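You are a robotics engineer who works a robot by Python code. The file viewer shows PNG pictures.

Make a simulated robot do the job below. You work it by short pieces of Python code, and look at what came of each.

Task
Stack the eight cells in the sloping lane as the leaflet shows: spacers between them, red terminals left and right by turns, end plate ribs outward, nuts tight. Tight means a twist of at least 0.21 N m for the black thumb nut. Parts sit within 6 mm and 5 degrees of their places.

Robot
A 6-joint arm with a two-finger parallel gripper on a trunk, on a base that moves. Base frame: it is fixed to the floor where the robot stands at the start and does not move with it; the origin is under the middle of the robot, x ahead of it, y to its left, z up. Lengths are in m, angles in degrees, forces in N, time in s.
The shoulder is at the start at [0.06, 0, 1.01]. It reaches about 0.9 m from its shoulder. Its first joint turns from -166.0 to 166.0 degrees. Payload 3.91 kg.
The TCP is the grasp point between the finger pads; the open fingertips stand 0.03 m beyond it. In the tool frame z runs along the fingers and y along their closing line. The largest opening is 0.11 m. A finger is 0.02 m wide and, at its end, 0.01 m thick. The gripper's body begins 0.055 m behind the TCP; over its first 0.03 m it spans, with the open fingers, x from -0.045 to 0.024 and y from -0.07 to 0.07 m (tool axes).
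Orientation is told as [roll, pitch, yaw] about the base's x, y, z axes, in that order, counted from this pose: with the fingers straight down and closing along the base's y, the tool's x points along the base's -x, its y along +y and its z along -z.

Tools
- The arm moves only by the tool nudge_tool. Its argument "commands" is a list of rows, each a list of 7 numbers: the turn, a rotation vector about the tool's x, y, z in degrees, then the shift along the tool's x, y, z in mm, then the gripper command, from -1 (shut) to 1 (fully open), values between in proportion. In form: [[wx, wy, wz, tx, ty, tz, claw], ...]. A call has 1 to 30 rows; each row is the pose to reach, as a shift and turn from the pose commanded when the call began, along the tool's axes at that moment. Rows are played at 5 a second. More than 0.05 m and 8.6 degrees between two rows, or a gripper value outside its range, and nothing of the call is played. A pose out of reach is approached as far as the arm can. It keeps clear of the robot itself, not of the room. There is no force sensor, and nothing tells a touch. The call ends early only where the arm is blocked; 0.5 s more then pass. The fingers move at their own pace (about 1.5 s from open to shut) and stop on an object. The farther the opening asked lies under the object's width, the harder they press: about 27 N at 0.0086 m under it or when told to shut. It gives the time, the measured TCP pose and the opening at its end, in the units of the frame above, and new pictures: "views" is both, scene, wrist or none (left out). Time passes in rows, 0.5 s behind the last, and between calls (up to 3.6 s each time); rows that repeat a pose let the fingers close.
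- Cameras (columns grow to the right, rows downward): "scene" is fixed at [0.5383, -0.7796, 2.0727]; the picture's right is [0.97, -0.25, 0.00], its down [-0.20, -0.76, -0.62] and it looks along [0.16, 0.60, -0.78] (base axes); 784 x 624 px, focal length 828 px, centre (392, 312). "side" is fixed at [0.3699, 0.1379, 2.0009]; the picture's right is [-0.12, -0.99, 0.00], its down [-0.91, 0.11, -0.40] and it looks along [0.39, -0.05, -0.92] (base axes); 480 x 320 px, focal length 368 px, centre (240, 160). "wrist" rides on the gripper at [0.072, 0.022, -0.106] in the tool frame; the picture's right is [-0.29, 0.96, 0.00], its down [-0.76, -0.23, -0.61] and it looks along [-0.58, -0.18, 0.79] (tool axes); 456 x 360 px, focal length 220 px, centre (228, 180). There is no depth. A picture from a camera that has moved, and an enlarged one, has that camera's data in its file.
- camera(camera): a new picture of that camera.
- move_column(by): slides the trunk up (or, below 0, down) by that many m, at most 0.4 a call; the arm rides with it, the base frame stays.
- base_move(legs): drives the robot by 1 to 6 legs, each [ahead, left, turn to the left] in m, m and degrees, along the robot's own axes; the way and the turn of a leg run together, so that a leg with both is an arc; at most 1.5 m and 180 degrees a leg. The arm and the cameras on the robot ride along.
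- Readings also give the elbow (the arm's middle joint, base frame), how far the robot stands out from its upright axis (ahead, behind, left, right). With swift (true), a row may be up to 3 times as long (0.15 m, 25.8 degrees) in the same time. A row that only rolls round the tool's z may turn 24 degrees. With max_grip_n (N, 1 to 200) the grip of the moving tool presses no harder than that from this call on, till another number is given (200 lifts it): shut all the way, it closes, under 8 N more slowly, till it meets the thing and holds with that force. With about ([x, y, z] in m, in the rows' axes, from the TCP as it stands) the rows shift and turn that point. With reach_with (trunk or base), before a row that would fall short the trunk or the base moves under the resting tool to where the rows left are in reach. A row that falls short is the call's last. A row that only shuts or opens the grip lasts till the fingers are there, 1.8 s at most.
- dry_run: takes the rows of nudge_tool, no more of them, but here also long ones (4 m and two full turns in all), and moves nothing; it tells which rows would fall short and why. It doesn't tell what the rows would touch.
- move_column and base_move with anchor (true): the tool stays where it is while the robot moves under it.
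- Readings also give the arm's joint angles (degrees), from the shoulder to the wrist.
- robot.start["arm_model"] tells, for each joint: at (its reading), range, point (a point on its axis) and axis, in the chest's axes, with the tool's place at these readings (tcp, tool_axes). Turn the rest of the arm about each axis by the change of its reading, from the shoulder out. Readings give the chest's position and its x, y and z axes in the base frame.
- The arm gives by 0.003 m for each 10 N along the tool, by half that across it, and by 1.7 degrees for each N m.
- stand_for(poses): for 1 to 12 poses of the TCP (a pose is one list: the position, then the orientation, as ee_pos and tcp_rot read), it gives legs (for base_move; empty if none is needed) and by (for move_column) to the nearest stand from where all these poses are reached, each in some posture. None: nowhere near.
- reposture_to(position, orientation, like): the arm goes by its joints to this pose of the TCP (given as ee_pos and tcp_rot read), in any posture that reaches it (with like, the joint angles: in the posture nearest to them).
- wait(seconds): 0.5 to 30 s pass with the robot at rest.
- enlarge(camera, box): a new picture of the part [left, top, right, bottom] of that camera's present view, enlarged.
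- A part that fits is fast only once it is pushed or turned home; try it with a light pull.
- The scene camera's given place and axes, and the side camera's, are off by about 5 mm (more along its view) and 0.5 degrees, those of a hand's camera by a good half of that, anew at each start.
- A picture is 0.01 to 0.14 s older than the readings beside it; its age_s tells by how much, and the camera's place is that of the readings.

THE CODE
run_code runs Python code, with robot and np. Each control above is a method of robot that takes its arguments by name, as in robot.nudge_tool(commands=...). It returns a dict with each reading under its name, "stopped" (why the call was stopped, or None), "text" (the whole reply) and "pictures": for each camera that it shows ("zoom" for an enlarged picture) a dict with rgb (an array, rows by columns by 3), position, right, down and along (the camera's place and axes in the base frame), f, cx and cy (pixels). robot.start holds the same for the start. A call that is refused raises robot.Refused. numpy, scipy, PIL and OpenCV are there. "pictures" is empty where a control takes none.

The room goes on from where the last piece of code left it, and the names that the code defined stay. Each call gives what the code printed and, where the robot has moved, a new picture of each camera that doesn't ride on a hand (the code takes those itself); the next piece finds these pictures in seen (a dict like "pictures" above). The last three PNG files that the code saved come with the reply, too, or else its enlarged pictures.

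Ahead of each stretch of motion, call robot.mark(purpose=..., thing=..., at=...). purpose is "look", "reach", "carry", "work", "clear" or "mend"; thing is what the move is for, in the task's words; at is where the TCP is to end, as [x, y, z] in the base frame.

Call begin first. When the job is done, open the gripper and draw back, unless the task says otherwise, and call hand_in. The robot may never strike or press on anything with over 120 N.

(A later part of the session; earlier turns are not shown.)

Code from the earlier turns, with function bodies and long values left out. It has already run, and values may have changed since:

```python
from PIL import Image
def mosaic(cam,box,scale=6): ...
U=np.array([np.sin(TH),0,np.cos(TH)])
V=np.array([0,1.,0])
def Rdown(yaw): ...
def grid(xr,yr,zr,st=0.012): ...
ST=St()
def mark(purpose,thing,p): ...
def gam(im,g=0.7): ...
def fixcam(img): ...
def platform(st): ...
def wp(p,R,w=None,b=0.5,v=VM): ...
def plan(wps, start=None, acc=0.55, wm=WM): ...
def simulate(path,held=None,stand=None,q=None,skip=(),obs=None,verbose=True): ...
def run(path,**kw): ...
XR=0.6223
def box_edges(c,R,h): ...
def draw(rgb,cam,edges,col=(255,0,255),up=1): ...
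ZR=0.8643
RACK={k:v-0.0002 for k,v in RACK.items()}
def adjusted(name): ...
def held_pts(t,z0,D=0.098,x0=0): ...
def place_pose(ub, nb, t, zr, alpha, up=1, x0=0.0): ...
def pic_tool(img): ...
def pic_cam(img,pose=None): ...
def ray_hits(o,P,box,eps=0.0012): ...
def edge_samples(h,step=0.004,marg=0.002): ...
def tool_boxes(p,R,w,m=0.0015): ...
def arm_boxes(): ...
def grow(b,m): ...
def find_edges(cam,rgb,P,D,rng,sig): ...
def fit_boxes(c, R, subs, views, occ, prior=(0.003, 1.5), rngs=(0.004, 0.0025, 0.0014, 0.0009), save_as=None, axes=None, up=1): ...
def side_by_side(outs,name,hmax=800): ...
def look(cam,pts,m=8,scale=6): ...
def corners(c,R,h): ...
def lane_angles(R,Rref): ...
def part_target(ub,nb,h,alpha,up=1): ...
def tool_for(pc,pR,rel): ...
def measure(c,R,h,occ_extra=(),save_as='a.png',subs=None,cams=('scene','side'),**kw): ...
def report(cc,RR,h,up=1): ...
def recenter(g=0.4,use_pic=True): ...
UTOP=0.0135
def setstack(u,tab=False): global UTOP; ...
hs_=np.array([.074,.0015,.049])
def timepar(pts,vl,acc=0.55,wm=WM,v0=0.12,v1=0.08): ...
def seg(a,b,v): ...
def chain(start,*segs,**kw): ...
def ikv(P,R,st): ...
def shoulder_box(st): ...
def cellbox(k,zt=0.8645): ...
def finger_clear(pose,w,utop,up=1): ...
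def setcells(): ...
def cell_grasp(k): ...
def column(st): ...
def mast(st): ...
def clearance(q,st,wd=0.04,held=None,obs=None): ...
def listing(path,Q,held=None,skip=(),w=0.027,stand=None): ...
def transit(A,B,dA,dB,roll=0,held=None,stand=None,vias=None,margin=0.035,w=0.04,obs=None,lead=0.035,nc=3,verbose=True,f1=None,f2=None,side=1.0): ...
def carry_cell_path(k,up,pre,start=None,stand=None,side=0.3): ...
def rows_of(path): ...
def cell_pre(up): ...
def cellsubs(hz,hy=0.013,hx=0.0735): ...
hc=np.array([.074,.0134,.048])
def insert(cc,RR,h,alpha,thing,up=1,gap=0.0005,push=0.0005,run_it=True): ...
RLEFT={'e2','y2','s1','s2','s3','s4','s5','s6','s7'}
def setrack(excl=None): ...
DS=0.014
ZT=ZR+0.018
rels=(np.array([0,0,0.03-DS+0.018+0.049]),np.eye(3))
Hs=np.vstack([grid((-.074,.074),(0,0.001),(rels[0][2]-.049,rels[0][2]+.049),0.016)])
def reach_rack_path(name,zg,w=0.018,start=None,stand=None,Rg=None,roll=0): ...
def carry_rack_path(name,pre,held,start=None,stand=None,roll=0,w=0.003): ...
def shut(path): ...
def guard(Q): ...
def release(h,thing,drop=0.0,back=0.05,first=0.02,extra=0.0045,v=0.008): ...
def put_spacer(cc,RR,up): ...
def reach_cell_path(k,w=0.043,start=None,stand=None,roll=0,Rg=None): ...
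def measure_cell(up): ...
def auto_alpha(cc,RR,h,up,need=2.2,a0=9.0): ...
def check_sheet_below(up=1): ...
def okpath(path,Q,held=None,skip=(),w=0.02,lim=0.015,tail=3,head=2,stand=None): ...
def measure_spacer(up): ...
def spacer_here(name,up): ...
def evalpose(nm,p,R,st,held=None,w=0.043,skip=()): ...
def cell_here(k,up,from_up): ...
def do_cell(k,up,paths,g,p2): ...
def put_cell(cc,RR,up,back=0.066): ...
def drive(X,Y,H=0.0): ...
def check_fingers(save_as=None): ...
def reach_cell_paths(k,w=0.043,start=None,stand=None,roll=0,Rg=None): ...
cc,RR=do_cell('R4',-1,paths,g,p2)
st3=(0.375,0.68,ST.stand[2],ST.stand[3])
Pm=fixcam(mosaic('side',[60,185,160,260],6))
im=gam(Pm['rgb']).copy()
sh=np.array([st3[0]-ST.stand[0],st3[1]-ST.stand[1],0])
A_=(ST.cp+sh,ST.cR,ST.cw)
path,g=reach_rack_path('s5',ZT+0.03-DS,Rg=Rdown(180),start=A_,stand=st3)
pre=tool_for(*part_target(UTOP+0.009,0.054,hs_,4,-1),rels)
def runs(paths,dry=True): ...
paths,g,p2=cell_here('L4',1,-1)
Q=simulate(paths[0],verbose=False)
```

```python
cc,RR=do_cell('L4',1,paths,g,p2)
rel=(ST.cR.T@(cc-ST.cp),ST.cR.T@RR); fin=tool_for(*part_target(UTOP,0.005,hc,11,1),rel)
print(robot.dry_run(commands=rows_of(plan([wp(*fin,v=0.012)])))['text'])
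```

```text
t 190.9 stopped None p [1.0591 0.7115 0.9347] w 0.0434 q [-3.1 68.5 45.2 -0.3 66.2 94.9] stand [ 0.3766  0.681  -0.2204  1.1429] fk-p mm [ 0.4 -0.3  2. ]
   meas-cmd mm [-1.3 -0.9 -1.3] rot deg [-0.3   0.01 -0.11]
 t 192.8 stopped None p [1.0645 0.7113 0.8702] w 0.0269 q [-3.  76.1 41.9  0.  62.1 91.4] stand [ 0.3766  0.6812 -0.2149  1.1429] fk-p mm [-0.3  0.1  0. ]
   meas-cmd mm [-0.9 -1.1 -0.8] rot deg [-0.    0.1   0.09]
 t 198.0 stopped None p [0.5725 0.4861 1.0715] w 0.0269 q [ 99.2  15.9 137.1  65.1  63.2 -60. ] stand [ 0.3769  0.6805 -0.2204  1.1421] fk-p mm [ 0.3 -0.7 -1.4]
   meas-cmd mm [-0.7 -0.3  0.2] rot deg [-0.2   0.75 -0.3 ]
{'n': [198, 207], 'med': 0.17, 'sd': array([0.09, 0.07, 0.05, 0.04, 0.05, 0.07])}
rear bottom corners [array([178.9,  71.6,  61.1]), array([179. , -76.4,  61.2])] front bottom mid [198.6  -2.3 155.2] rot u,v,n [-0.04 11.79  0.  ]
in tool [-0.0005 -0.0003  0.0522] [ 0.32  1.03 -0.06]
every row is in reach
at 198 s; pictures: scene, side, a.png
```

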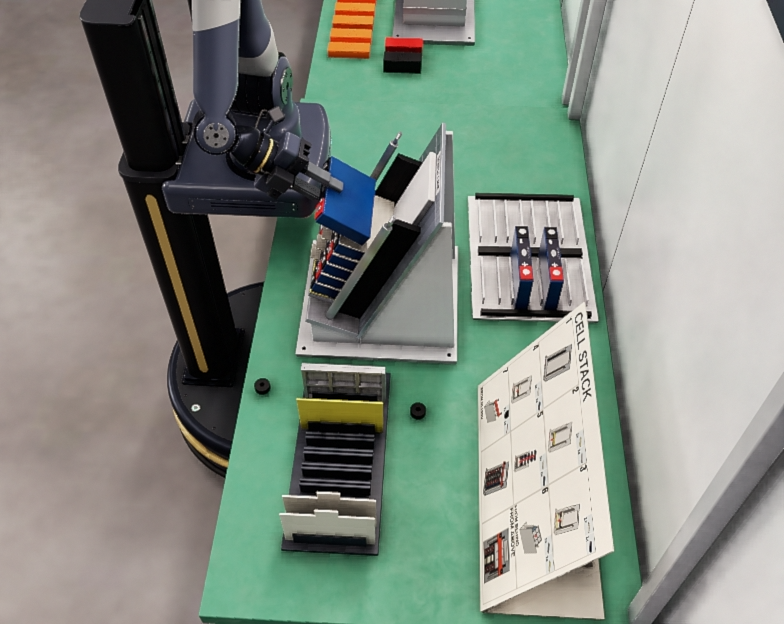

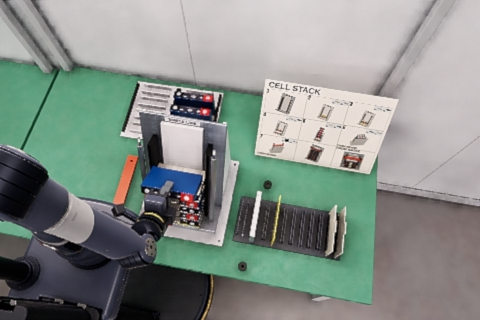

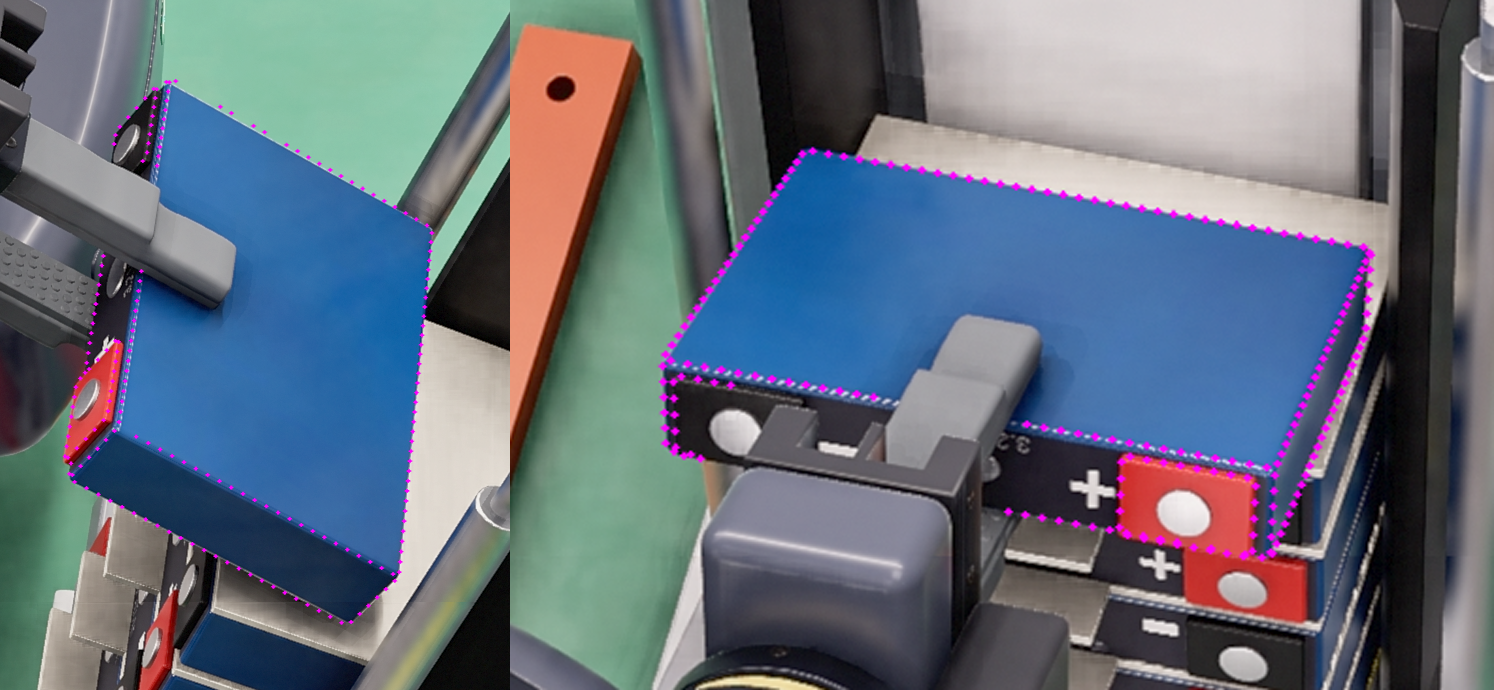

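```python
put_cell(cc,RR,1)
def carry_from_air(pre,held,w=0.003,stand=None,start=None):
    A=start or (ST.cp,ST.cR,0.0); pp,pR=pre; B=(pp-pR@[0,0,0.02]+0.003*U,pR,0.0); dB=pR[:,2]*0.9+V*0.3-U*0.2; dA=np.array([-0.2,0.85,0.45])
    vias=[[A[0][0]-0.03,A[0][1]+0.08,A[0][2]+0.04],[B[0][0]-0.02,0.5*(A[0][1]+0.49)+0.03,B[0][2]+0.04],[B[0][0]-0.03,0.44,B[0][2]+0.05]]
    T=transit(A,B,dA/np.linalg.norm(dA),dB/np.linalg.norm(dB),held=held,vias=vias,w=w,stand=stand,lead=0.025,margin=0.03)
    return chain(A,T,seg(B,(pp,pR,0.0),0.016),acc=0.45)
def spacer_trip(name,up,E,S):
    Rg=Rdown(0 if up>0 else 180); setrack(); g=np.array([XR,RACK[name],ZT+0.03-DS])
    mark('reach','spacer',g); drive(*E,ST.stand[2])
    path,g=reach_rack_path(name,g[2],Rg=Rg); Q=simulate(path[:-3]); okpath(path,Q,tail=0,head=0)
    runs([shut(path)]); assert 0.0008<ST.w<0.0045
    RLEFT.discard(name); setrack()
    lift=plan([wp(g+[0,0,0.06],Rg,0.0,b=0.5,v=0.03),wp(g+[-0.015,0.02,0.135],Rg,0.0)]); Q=simulate(lift,Hs,skip=('rackbase',)); guard(Q)
    mark('carry','spacer',tool_for(*part_target(UTOP,0.001,hs_,2,up),rels)[0]); runs([lift])
    drive(*S,ST.stand[2])
    pre=tool_for(*part_target(UTOP+0.009,0.054,hs_,4,up),rels)
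    p2=carry_from_air(pre,Hs); Q2=simulate(p2,Hs); okpath(p2,Q2,Hs,w=0.003,head=0); runs([p2])
    cc,RR=measure_spacer(up)
    ut=put_spacer(cc,RR,up); print('top',ut,'expected',UTOP+0.003); setstack(0.5*(ut+UTOP+0.003),tab=True)
spacer_trip('s6',1,(0.345,0.625),(0.375,0.70))
```

```text
alpha 11.4
finger over stack ([np.float64(3.4), np.float64(2.7)], [np.float64(78.6), np.float64(106.1)])
 t 200.3 stopped None p [0.6156 0.4878 1.036 ] w 0.0269 q [ 87.   26.  138.6  82.7  56.7 -71.6] stand [ 0.3768  0.6804 -0.2258  1.1422] fk-p mm [ 0.7 -1.   0.3]
   meas-cmd mm [-1.4 -0.4 -1.4] rot deg [-0.12  0.04 -0.23]
([np.float64(1.5), np.float64(0.8)], [np.float64(79.4), np.float64(106.9)])
 t 202.5 stopped None p [0.5565 0.4876 1.064 ] w 0.0308 q [104.4  18.7 137.2  62.7  64.9 -64.1] stand [ 0.3766  0.6807 -0.2204  1.1422] fk-p mm [ 0.3  0.4 -0.5]
   meas-cmd mm [-0.4 -0.5 -0.4] rot deg [-0.12  0.04 -0.23]
{'n': [178, 200], 'med': 0.18, 'sd': array([0.09, 0.08, 0.06, 0.04, 0.07, 0.06])}
rear bottom corners [array([166.1,  73.7,   1.9]), array([166.3, -74.3,   2.2])] front bottom mid [165.8  -0.1  98.1] rot u,v,n [-0.11 -0.24  0.1 ]
leg [-0.0314 -0.0558  0.    ]
base t 203.8 stopped None p [0.5244 0.4327 1.0645] w 0.0308 q [104.4  18.7 137.1  62.6  64.9 -64.1] stand [ 0.345   0.6247 -0.2204  1.1412] fk-p mm [ 0.7 -1.2 -2. ]
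   meas-cmd mm [-0.7  0.5  1. ] rot deg [-0.02 -0.03  0.03]
vias [[0.544, 0.321, 1.04], [0.569, 0.203, 1.02], [0.596, 0.099, 0.984]] f [0.25 0.5  0.75 0.25 0.5  0.75] length 0.467 cost 4.2 side tilt 12
15 rows; q min [ 71.  20.  29.   0.  62. -71.] max [103.  76. 134.  62.  77. -58.] step [ 5.  6. 10.  6.  3.  3.] end [ 71.  76.  29.   0.  75. -71.]
  clear {'body': (0.044, 'shoulder', 0), 'fing': (0.026, 'tabs', 14)}
 t 208.8 stopped None p [ 0.6223 -0.0023  0.8972] w 0.0021 q [ 70.7  79.7  28.6   0.   71.6 -71. ] stand [ 0.3463  0.6235 -0.2204  1.1434] fk-p mm [ 0.7 -0.7  1.8]
   meas-cmd mm [-0.  -0.1 -1.1] rot deg [0.1 0.  0.1]
5 rows; q min [ 71.  64.  29.   0.  73. -72.] max [ 71.  78.  37.   0.  79. -71.] step [0. 5. 3. 0. 2. 0.] end [ 71.  64.  37.   0.  79. -72.]
  clear {'fing': (0.019, 'tabs', 0), 'held': (0.024, 'table', 0)}
 t 210.3 stopped None p [0.6076 0.0187 1.0334] w 0.0021 q [ 71.4  63.9  36.6   0.   79.6 -71.7] stand [ 0.3462  0.6236 -0.2204  1.1434] fk-p mm [-0.1 -1.   1.4]
   meas-cmd mm [0.3 0.9 0.1] rot deg [0.2 0.  0.1]
leg [0.0285 0.0765 0.    ]
base t 211.4 stopped None p [0.6348 0.0936 1.0321] w 0.0021 q [ 71.4  64.   36.5   0.   79.6 -71.7] stand [ 0.3732  0.6994 -0.2204  1.1425] fk-p mm [-0.2 -0.5  1.2]
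   meas-cmd mm [ 0.1  0.3 -0.4] rot deg [ 0.08 -0.02  0.01]
vias [[0.59, 0.193, 1.08], [0.535, 0.292, 1.114], [0.525, 0.391, 1.208]] f [0.25 0.5  0.75 0.25 0.5  0.75] length 0.478 cost 4.4 side tilt 13
17 rows; q min [ 72.  14.  41.   1.  72. -71.] max [112.  61. 133.  62.  85. -49.] step [4. 5. 8. 5. 4. 5.] end [107.  20. 133.  62.  72. -63.]
  clear {'body': (0.046, 'shoulder', 15), 'held': (0.01, 'stack', 16)}
 t 216.0 stopped None p [0.5461 0.4883 1.0834] w 0.0021 q [107.4  20.6 132.8  61.8  72.3 -63.6] stand [ 0.3726  0.7013 -0.2149  1.1417] fk-p mm [-0.6 -0.4 -1.3]
   meas-cmd mm [-0.4  0.8 -0.8] rot deg [-0.1  -0.05  0.  ]
{'n': [164, 180], 'med': 0.19, 'sd': array([0.11, 0.08, 0.1 , 0.06, 0.06, 0.06])}
rear bottom corners [array([200.5,  76.5,  55.8]), array([200.5, -71.5,  55.4])] front bottom mid [208.4   2.2 153.3] rot u,v,n [ 0.15  4.6  -0.03]
in tool off [ 1.7 -0.4 -1.5] [ 0.19  0.65 -0.13]
finger over stack ([np.float64(-6.5), np.float64(-11.2)], [np.float64(103.7), np.float64(130.8)])
 t 217.6 stopped None p [0.59   0.4864 1.0488] w 0.0021 q [ 97.   30.9 134.4  76.4  67.2 -74.7] stand [ 0.3726  0.7013 -0.2149  1.1417] fk-p mm [ 0.4 -1.5 -0.1]
   meas-cmd mm [-1.   1.6 -1.9] rot deg [-0.31 -0.15  0.23]
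 t 219.0 stopped None p [0.557  0.4878 1.0638] w 0.012 q [105.5  27.3 133.3  66.8  71.  -70.7] stand [ 0.3725  0.7014 -0.2149  1.1417] fk-p mm [-0.  -2.1 -0.1]
   meas-cmd mm [-1.2  3.  -1.7] rot deg [-0.31 -0.15  0.23]
{'n': [139, 160], 'med': 0.14, 'sd': array([0.09, 0.07, 0.07, 0.05, 0.06, 0.05])}
rear bottom corners [array([192.9,  73.7,   1. ]), array([192.5, -74.3,   1.2])] front bottom mid [192.9  -0.2  99.1] rot u,v,n [-0.06  0.09 -0.13]
top 0.19577894448193023 expected 0.1961
at 219 s; pictures: scene, side, a.png
```

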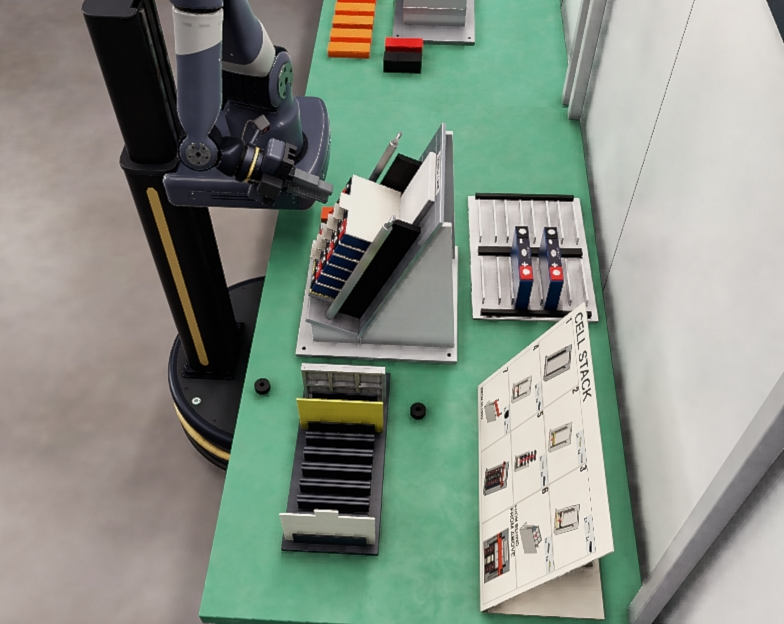

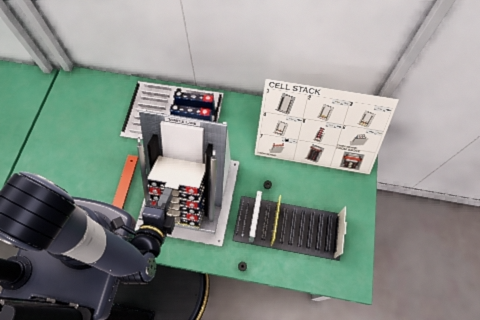

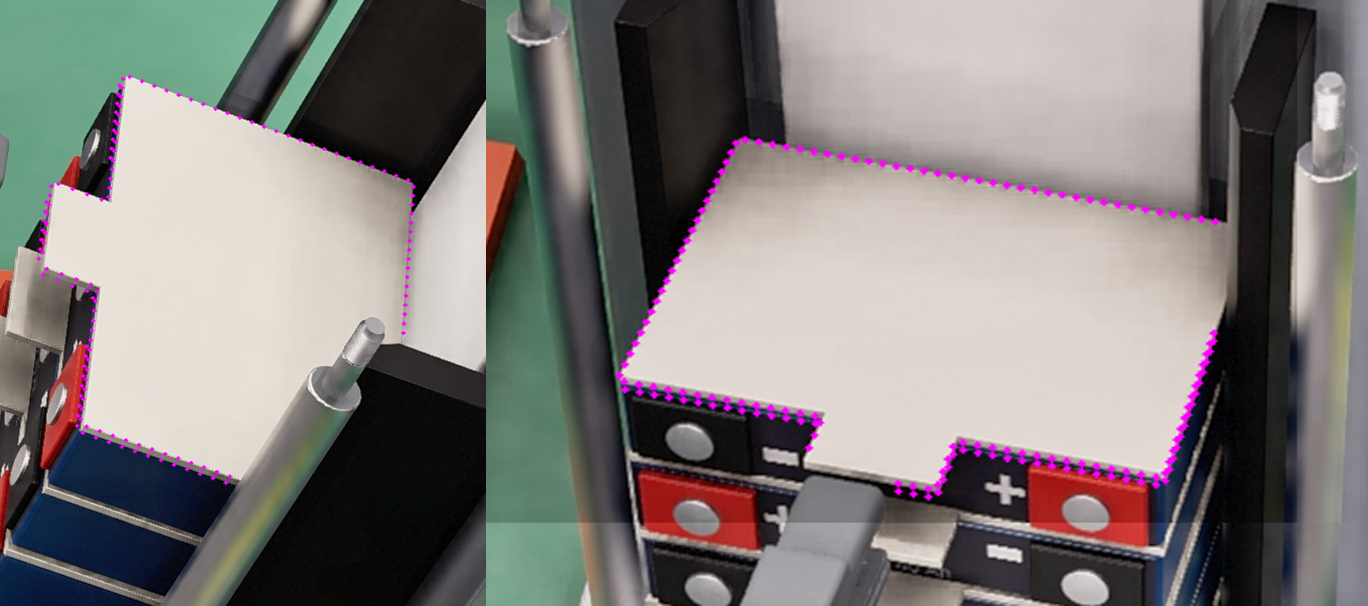

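```python
setstack(0.1958,tab=True)
paths,g,p2=cell_here('R3',-1,1)
cc,RR=do_cell('R3',-1,paths,g,p2)
```

```text
vias [[0.608, 0.479, 1.197], [0.83, 0.495, 1.227], [0.913, 0.515, 1.077]] f [0.3  0.46 0.75 0.25 0.5  0.75] length 0.653 cost 5.8 side tilt 0
15 rows; q min [ 15.  -5.  53.   0.  46. -65.] max [104.  64. 133.  66.  72.  73.] step [13. 13.  9.  7.  6. 20.] end [15. 64. 53.  0. 63. 73.]
  clear {'elbow': (0.039, 'mast', 3), 'body': (0.048, 'back', 9), 'fing': (0.025, 'stacktabs', 0)}
7 rows; q min [15. 64. 52.  0. 57. 73.] max [15. 72. 53.  0. 63. 73.] step [0. 2. 0. 0. 2. 0.] end [15. 72. 52.  0. 57. 73.]
  clear {'fing': (0.049, 'tray', 4)}
vias [[1.061, 0.482, 1.108], [0.852, 0.452, 1.316], [0.59, 0.437, 1.25]] f [0.27 0.27 0.39 0.21 0.51 0.8 ] length 0.817 cost 14.1 side tilt 18
29 rows; q min [15. -6. 52.  0. 58. 73.] max [ 99.  70. 133.  65.  77. 156.] step [6. 6. 5. 6. 3. 6.] end [ 94.  11. 133.  65.  65. 127.]
  clear {'elbow': (0.032, 'mast', 22), 'fing': (0.032, 'R2', 0), 'held': (0.01, 'gR', 28)}
 t 224.0 stopped None p [1.0129 0.5403 0.8705] w 0.0266 q [15.4 71.7 51.6 -0.1 57.  73.2] stand [ 0.3745  0.7026 -0.2204  1.1418] fk-p mm [-1.1  0.4 -0.5]
   meas-cmd mm [ 1.9 -0.3 -0.5] rot deg [-0.01  0.3  -0.11]
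 t 230.2 stopped None p [0.5855 0.4883 1.0984] w 0.0266 q [ 94.1  11.1 133.   65.1  64.6 127.5] stand [ 0.3745  0.7027 -0.2149  1.1419] fk-p mm [ 1.2  0.3 -0.2]
   meas-cmd mm [ 0.2 -0.4 -0. ] rot deg [-0.35  0.62 -0.23]
{'n': [193, 195], 'med': 0.24, 'sd': array([0.09, 0.07, 0.06, 0.05, 0.06, 0.06])}
rear bottom corners [array([207.1,  72.8,  59.2]), array([213.8, -75. ,  58.2])] front bottom mid [227.5  -1.  153.2] rot u,v,n [ 0.16 10.22  2.63]
in tool [ 0.0008 -0.0001  0.0531] [ 0.3  -0.4  -0.08]
at 230 s; pictures: scene, side, a.png
```

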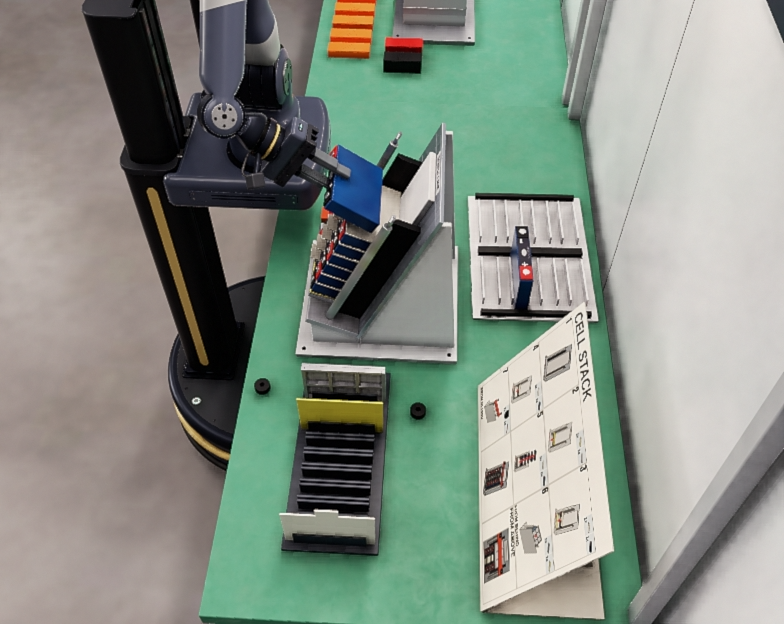

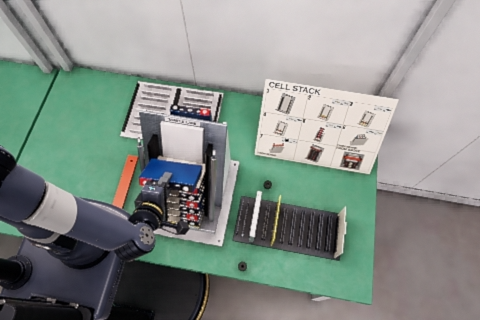

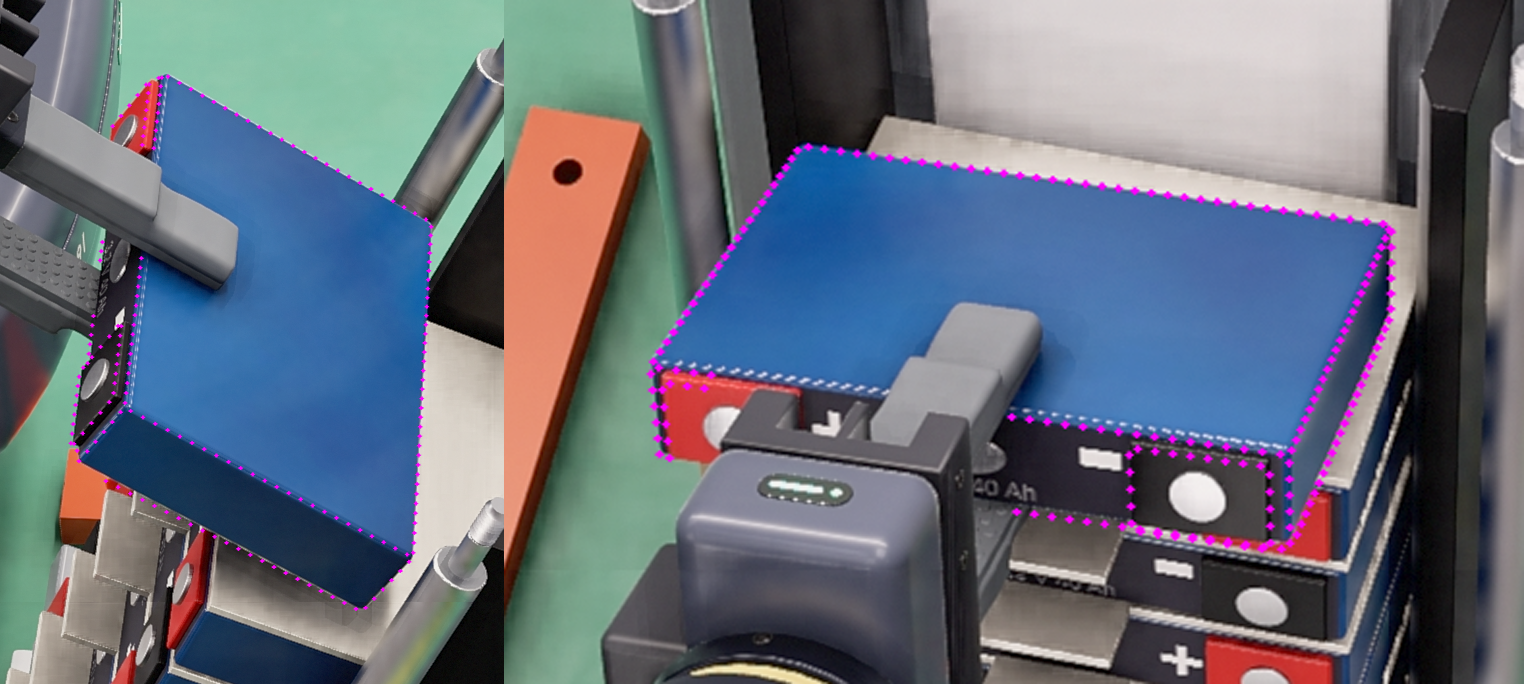

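```python
put_cell(cc,RR,-1)
spacer_trip('s7',-1,(0.335,0.595),(0.372,0.70))
```

```text
alpha 10.8
finger over stack ([np.float64(3.0), np.float64(2.7)], [np.float64(80.8), np.float64(108.3)])
 t 231.6 stopped None p [0.6275 0.4886 1.0646] w 0.0266 q [ 82.8  19.  134.3  78.5  56.1 122.3] stand [ 0.3741  0.7028 -0.2204  1.142 ] fk-p mm [0.8 0.6 0.3]
   meas-cmd mm [-0.2  0.1 -0.5] rot deg [-0.25  0.17 -0.18]
([np.float64(2.3), np.float64(2.1)], [np.float64(80.9), np.float64(108.4)])
 t 233.6 stopped None p [0.5672 0.4882 1.0905] w 0.0319 q [ 98.8  12.8 133.   62.4  66.2 127.3] stand [ 0.3741  0.7029 -0.2149  1.142 ] fk-p mm [1.3 0.8 1.1]
   meas-cmd mm [-0.2 -0.4 -1.6] rot deg [-0.25  0.17 -0.18]
{'n': [185, 201], 'med': 0.16, 'sd': array([0.08, 0.07, 0.05, 0.04, 0.06, 0.06])}
rear bottom corners [array([195.7,  74.6,   1.8]), array([195.2, -73.4,   1.8])] front bottom mid [195.    0.6  97.8] rot u,v,n [-0.   -0.29 -0.21]
leg [-0.0387 -0.1081  0.    ]
base t 235.1 stopped None p [0.5276 0.3784 1.0922] w 0.0319 q [ 98.8  12.9 133.   62.3  66.2 127.2] stand [ 0.3348  0.5933 -0.3182  1.143 ] fk-p mm [ 1.1  0.8 -0.1]
   meas-cmd mm [-1.2 -0.6  0.2] rot deg [-0.02  0.   -0.04]
vias [[0.548, 0.274, 1.062], [0.571, 0.162, 1.034], [0.597, 0.064, 0.991]] f [0.25 0.5  0.75 0.25 0.5  0.75] length 0.452 cost 4.1 side tilt 12
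15 rows; q min [ 70.  15.  28.   0.  63. 110.] max [ 98.  77. 130.  61.  77. 128.] step [4. 6. 9. 5. 2. 3.] end [ 70.  77.  28.   0.  76. 110.]
  clear {'fing': (0.027, 'tabs', 14)}
 t 240.2 stopped None p [ 0.623  -0.033   0.8981] w 0.0017 q [ 69.7  79.8  28.4   0.1  71.7 109.9] stand [ 0.3357  0.5913 -0.3164  1.1424] fk-p mm [-0.4  0.9 -0.2]
   meas-cmd mm [ 0.7 -0.8 -0.2] rot deg [-0.2 -0.1  0.2]
5 rows; q min [ 70.  64.  29.   0.  73. 109.] max [ 70.  78.  36.   0.  80. 110.] step [0. 5. 4. 0. 2. 0.] end [ 70.  64.  36.   0.  80. 109.]
  clear {'held': (0.024, 'table', 0)}
 t 241.7 stopped None p [ 0.6076 -0.0118  1.0325] w 0.0017 q [ 70.4  64.   36.4   0.1  79.5 109.2] stand [ 0.3357  0.5913 -0.3164  1.1423] fk-p mm [-0.3 -0.7  1.2]
   meas-cmd mm [ 0.3  0.4 -0.8] rot deg [-0.1 -0.1  0.2]
leg [0.0357 0.1089 0.    ]
base t 242.7 stopped None p [0.6456 0.1008 1.0352] w 0.0017 q [ 70.3  64.   36.4   0.   79.4 109.2] stand [ 0.3729  0.7044 -0.311   1.142 ] fk-p mm [-0.3 -0.2 -1.8]
   meas-cmd mm [ 0.1 -0.4  0.9] rot deg [-0.04  0.   -0.09]
vias [[0.604, 0.194, 1.093], [0.546, 0.292, 1.139], [0.535, 0.388, 1.234]] f [0.25 0.5  0.76 0.25 0.5  0.75] length 0.481 cost 4.5 side tilt 13
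17 rows; q min [ 70.  10.  41.   1.  74. 110.] max [109.  61. 132.  62.  87. 136.] step [4. 5. 9. 5. 4. 4.] end [104.  14. 132.  62.  74. 125.]
  clear {'held': (0.009, 'stack', 16)}
 t 247.3 stopped None p [0.5565 0.4852 1.1111] w 0.0017 q [103.7  14.  131.6  62.4  74.3 124.8] stand [ 0.3711  0.7035 -0.311   1.1435] fk-p mm [0.7 1.1 1.2]
   meas-cmd mm [-2.1 -2.4 -0.2] rot deg [0.1  0.25 0.1 ]
{'n': [172, 180], 'med': 0.18, 'sd': array([0.09, 0.07, 0.07, 0.05, 0.06, 0.05])}
rear bottom corners [array([230.9,  73.5,  57.6]), array([230.3, -74.5,  56.5])] front bottom mid [238.6  -1.3 154.7] rot u,v,n [ 0.43  4.68 -0.22]
in tool off [-1.3 -0.7 -1.2] [ 0.29  0.43 -0.19]
finger over stack ([np.float64(-7.0), np.float64(-11.7)], [np.float64(102.1), np.float64(129.2)])
 t 248.9 stopped None p [0.6028 0.4849 1.0763] w 0.0017 q [ 93.1  23.7 134.4  77.   67.5 113.6] stand [ 0.3711  0.7034 -0.311   1.1435] fk-p mm [0.3 1.5 0.9]
   meas-cmd mm [-1.5 -3.6 -0.5] rot deg [0.28 0.03 0.11]
 t 250.4 stopped None p [0.5688 0.4845 1.0901] w 0.0118 q [101.7  20.5 133.2  68.   72.2 117. ] stand [ 0.3711  0.7034 -0.311   1.1435] fk-p mm [1.1 1.4 1.8]
   meas-cmd mm [-2.6 -4.  -1.4] rot deg [0.28 0.03 0.11]
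{'n': [150, 161], 'med': 0.15, 'sd': array([0.09, 0.07, 0.07, 0.05, 0.06, 0.05])}
rear bottom corners [array([222.4,  73.7,   1. ]), array([222.2, -74.3,   1.1])] front bottom mid [222.5  -0.3  99. ] rot u,v,n [-0.05  0.14 -0.1 ]
top 0.22542296921481167 expected 0.2258
at 250 s; pictures: scene, side, a.png
```

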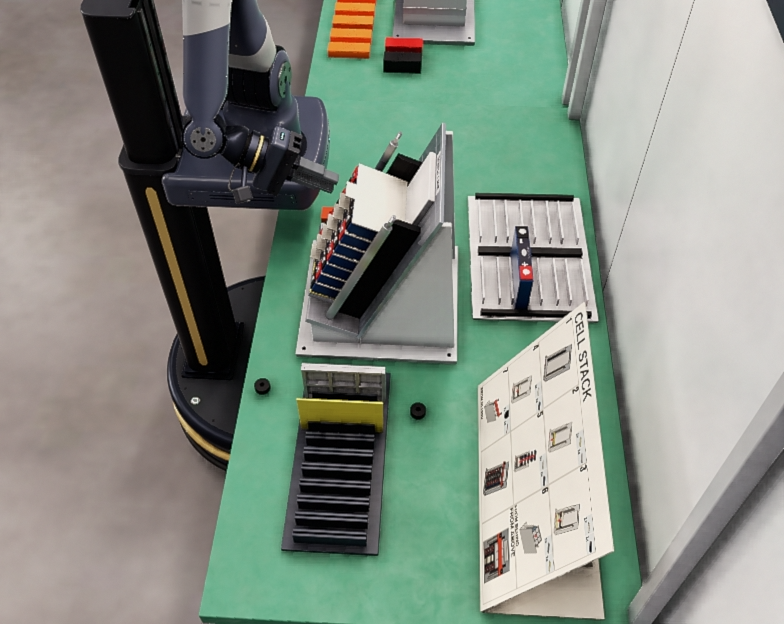

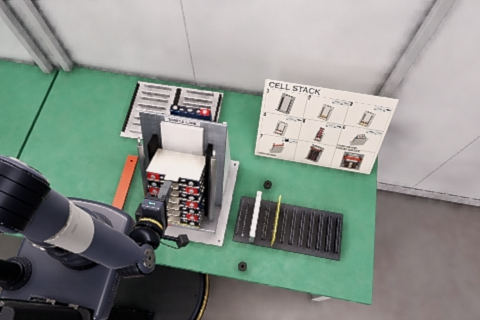

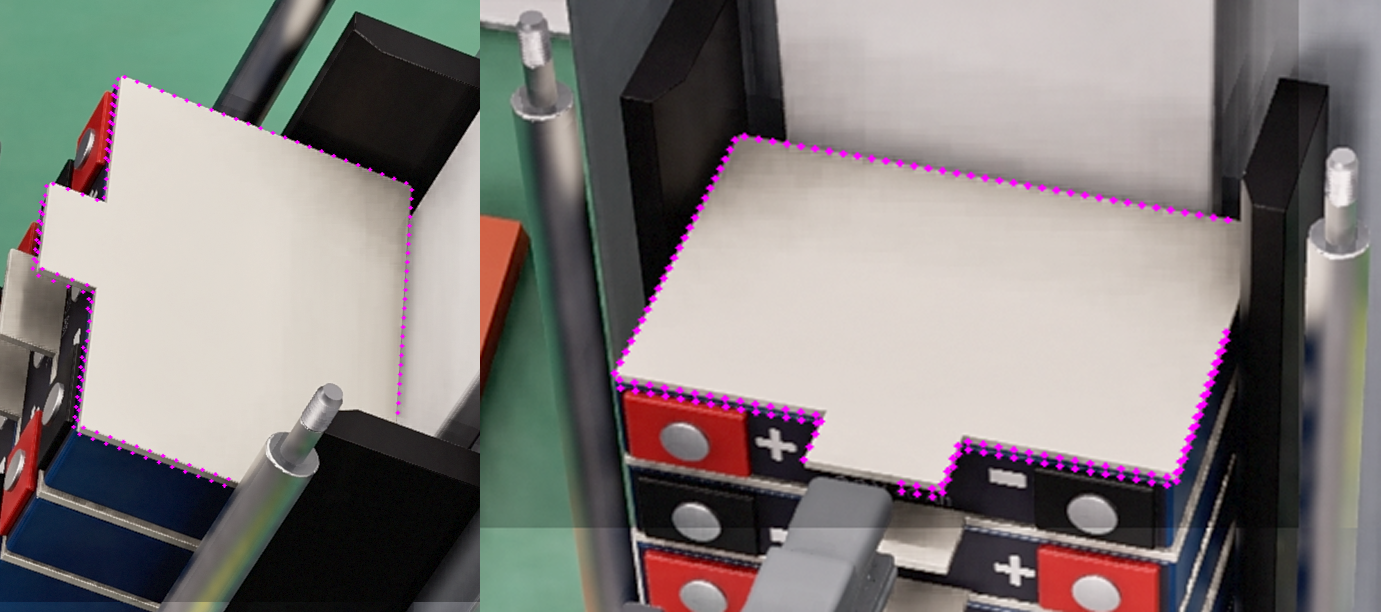

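```python
setstack(0.2255,tab=True); recenter(0.6)
paths,g,p2=cell_here('R2',1,-1)
cc,RR=do_cell('R2',1,paths,g,p2)
```

```text
vias [[0.591, 0.484, 1.187], [0.818, 0.497, 1.203], [0.898, 0.516, 1.083]] f [0.33 0.46 0.78 0.26 0.52 0.75] length 0.585 cost 10.0 side tilt 36
25 rows; q min [17. -5. 68.  0. 44. 74.] max [101.  58. 133.  67.  73. 124.] step [7. 7. 4. 5. 4. 6.] end [17. 58. 68.  0. 54. 74.]
  clear {'elbow': (0.037, 'mast', 6), 'body': (0.036, 'back', 17), 'fing': (0.025, 'stacktabs', 0)}
7 rows; q min [17. 58. 67.  0. 48. 71.] max [17. 65. 68.  0. 54. 74.] step [0. 2. 0. 0. 2. 2.] end [17. 65. 67.  0. 48. 71.]
  clear {'fore': (0.043, 'back', 4), 'fing': (0.049, 'tray', 4)}
vias [[0.905, 0.511, 1.09], [0.812, 0.472, 1.211], [0.642, 0.464, 1.273]] f [0.3  0.65 0.99 0.25 0.5  0.75] length 0.621 cost 5.1 side tilt 0
18 rows; q min [ 17.  -6.  67.   0.  45. -42.] max [ 95.  63. 131.  65.  74.  71.] step [11.  7.  5.  8.  8. 12.] end [ 91.   7. 131.  65.  66. -42.]
  clear {'elbow': (0.034, 'mast', 12), 'body': (0.035, 'back', 6), 'fing': (0.033, 'stacktabs', 17), 'held': (0.01, 'gR', 17)}
 t 256.3 stopped None p [0.9532 0.5391 0.9372] w 0.0426 q [17.1 57.4 68.4 -0.1 53.9 74.6] stand [ 0.3722  0.7016 -0.311   1.1417] fk-p mm [ 0.4 -1.7  0. ]
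   meas-cmd mm [ 0.1 -0.4  1.2] rot deg [-0.01 -0.2  -0.11]
 t 258.2 stopped None p [0.9526 0.5383 0.872 ] w 0.0267 q [17.1 64.7 67.3 -0.1 48.1 71.7] stand [ 0.3722  0.7015 -0.311   1.1417] fk-p mm [ 0.1 -0.6  0.3]
   meas-cmd mm [-0.5 -1.2  1. ] rot deg [-0.    0.1  -0.21]
 t 263.1 stopped None p [0.5973 0.4858 1.1274] w 0.0267 q [ 90.7   5.9 131.   64.6  66.3 -42.1] stand [ 0.3712  0.7026 -0.311   1.1415] fk-p mm [-0.3  0.8 -1.8]
   meas-cmd mm [-0.3 -0.6  1.9] rot deg [-0.2   0.05 -0.  ]
{'n': [190, 197], 'med': 0.23, 'sd': array([0.09, 0.07, 0.07, 0.05, 0.06, 0.06])}
rear bottom corners [array([240.2,  73.6,  57. ]), array([240.5, -74.4,  56.5])] front bottom mid [256.2  -0.7 151.5] rot u,v,n [0.19 9.51 0.12]
in tool [ 0.0014 -0.0017  0.0562] [ 0.28 -0.54 -0.08]
at 263 s; pictures: scene, side, a.png
```

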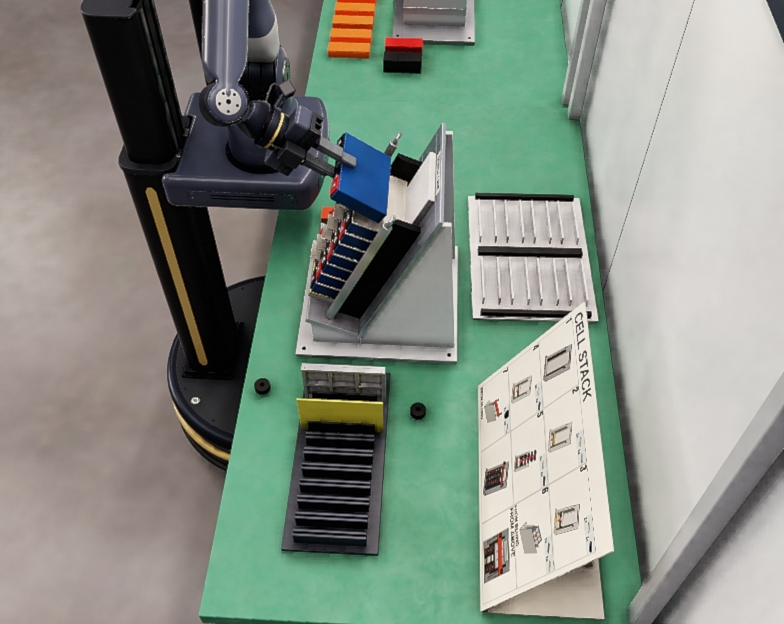

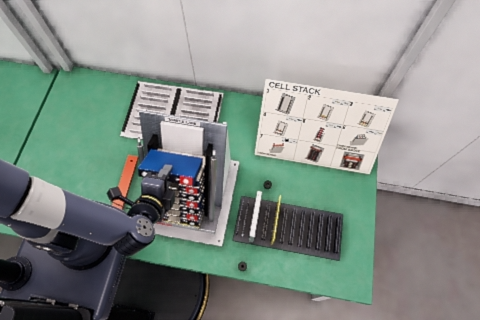

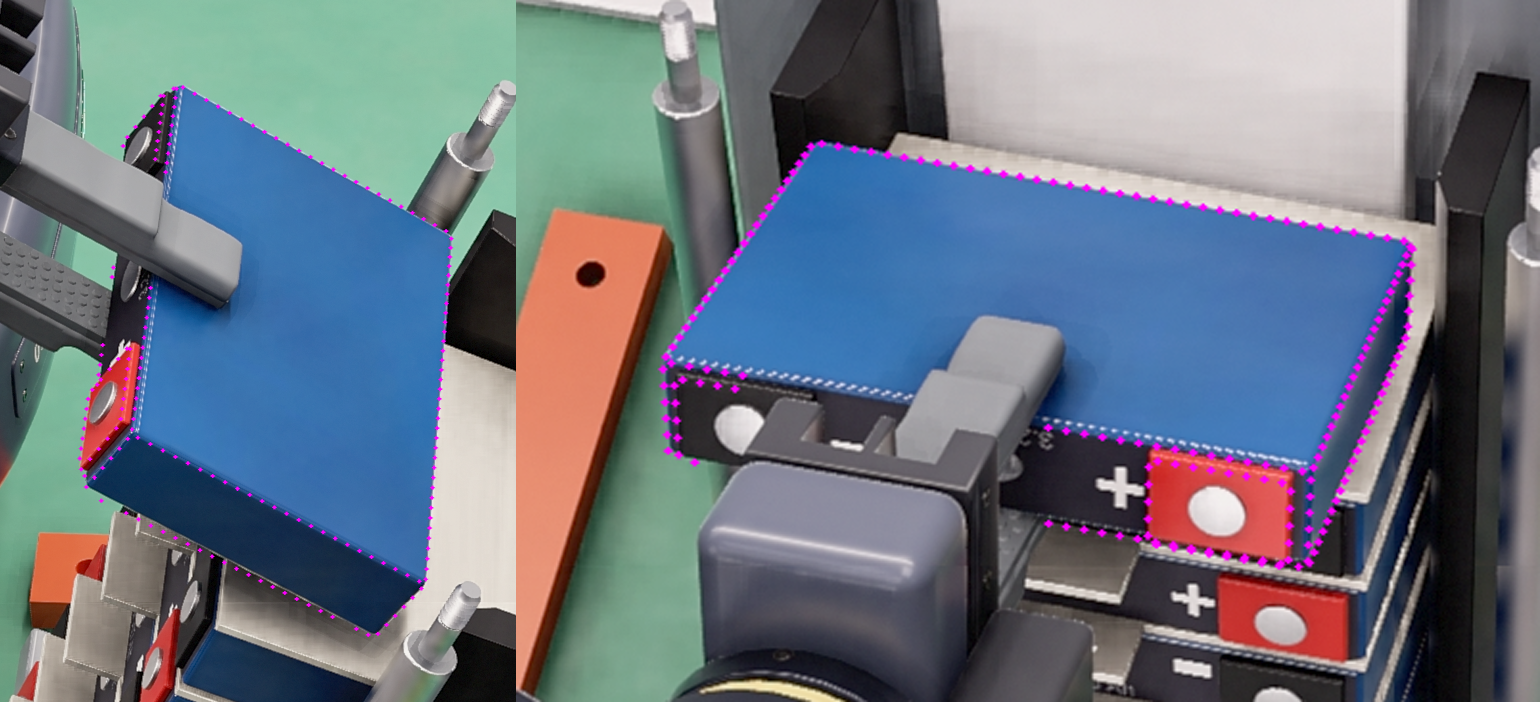

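```python
put_cell(cc,RR,1); setstack(0.2523)
recenter(0.5); setrack()
rely=(np.array([0,0,0.03-0.014+0.049]),np.eye(3)); Hy=grid((-.074,.074),(0,0.001),(rely[0][2]-.049,rely[0][2]+.049),0.016)
path,g=reach_rack_path('y2',ZR+0.03-0.014); Q=simulate(path[:-3]); okpath(path,Q,tail=0,head=0)
pre=tool_for(*part_target(UTOP+0.009,0.054,hs_,9,1),rely)
setrack('y2'); p2=carry_rack_path('y2',pre,Hy,start=(g,Rdown(0),0.)); Q2=simulate(p2,Hy,q=Q[-1],skip=('rackbase',)); okpath(p2,Q2,Hy,w=0.003)
mark('reach','yellow sheet',g); runs([shut(path)]); assert 0.0008<ST.w<0.0045
RLEFT.discard('y2'); setrack()
mark('carry','yellow sheet',tool_for(*part_target(UTOP,0.001,hs_,9,1),rely)[0]); runs([p2])
cc,RR,info=measure(ST.p+ST.R@rely[0],ST.R,hs_); print(info); report(cc,RR,hs_); print('in tool',ST.R.T@(cc-ST.p),lane_angles(RR,ST.R))
```

```text
alpha 10.2
finger over stack ([np.float64(2.8), np.float64(2.6)], [np.float64(82.5), np.float64(110.0)])
 t 264.5 stopped None p [0.6366 0.4865 1.0951] w 0.0268 q [ 79.7  12.8 132.6  75.9  56.4 -48.2] stand [ 0.3709  0.7025 -0.3164  1.1416] fk-p mm [ 0.3  0.5 -2.5]
   meas-cmd mm [-1.7  0.1  2.3] rot deg [-0.31 -0.14  0.12]
([np.float64(4.3), np.float64(4.1)], [np.float64(84.9), np.float64(112.4)])
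 t 266.6 stopped None p [0.5764 0.4862 1.1208] w 0.0319 q [ 95.5   6.6 131.3  61.7  68.2 -44.5] stand [ 0.3709  0.7028 -0.311   1.1416] fk-p mm [ 1.1  1.3 -0.6]
   meas-cmd mm [-1.7 -0.3  1. ] rot deg [-0.31 -0.24  0.12]
{'n': [194, 199], 'med': 0.16, 'sd': array([0.08, 0.08, 0.05, 0.05, 0.06, 0.05])}
rear bottom corners [array([225. ,  73.8,   1.6]), array([225.3, -74.2,   2. ])] front bottom mid [224.8   0.1  97.8] rot u,v,n [-0.16 -0.24  0.1 ]
vias [[0.554, 0.379, 1.094], [0.586, 0.312, 1.045], [0.609, 0.248, 1.0]] f [0.25 0.5  0.75 0.25 0.5  0.75] length 0.38 cost 3.4 side tilt 12
15 rows; q min [ 70.   9.  65.   0.  54. -70.] max [ 96.  61. 128.  60.  69. -45.] step [3. 5. 7. 5. 3. 2.] end [ 70.  61.  65.   0.  54. -70.]
  clear {'fing': (0.027, 'y2', 14)}
vias [[0.589, 0.206, 1.06], [0.549, 0.308, 1.107], [0.551, 0.388, 1.251]] f [0.22 0.49 0.8  0.25 0.5  0.75] length 0.493 cost 4.5 side tilt 12
18 rows; q min [ 70.   2.  65.   0.  52. -70.] max [ 98.  63. 130.  63.  85. -35.] step [ 3.  5. 10.  5.  5.  5.] end [ 93.   4. 130.  63.  69. -40.]
  clear {'fing': (0.038, 'stack', 17), 'held': (0.01, 'stack', 17)}
 t 271.6 stopped None p [0.6223 0.1775 0.8813] w 0.0022 q [ 69.7  65.   64.6  -0.1  50.4 -69.8] stand [ 0.372   0.7012 -0.311   1.1428] fk-p mm [-0.1 -0.2  0.2]
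   meas-cmd mm [-0.  -0.3  1. ] rot deg [ 0.   0.2 -0.1]
 t 276.4 stopped None p [0.5933 0.4865 1.138 ] w 0.0022 q [ 92.4   4.  130.3  63.2  69.  -39.9] stand [ 0.3708  0.7026 -0.311   1.1416] fk-p mm [-1.6  0.6 -0.4]
   meas-cmd mm [ 1.5 -1.1 -0.2] rot deg [ 0.1   0.25 -0.2 ]
{'n': [162, 147], 'med': 0.18, 'sd': array([0.11, 0.08, 0.08, 0.06, 0.06, 0.06])}
rear bottom corners [array([262.1,  73.9,  54.3]), array([261.3, -74.1,  54.4])] front bottom mid [278.2  -0.1 150.9] rot u,v,n [-0.02  9.72 -0.29]
in tool [0.0011 0.0006 0.0633] [ 0.1   0.47 -0.12]
at 276 s; pictures: scene, side, a.png
```

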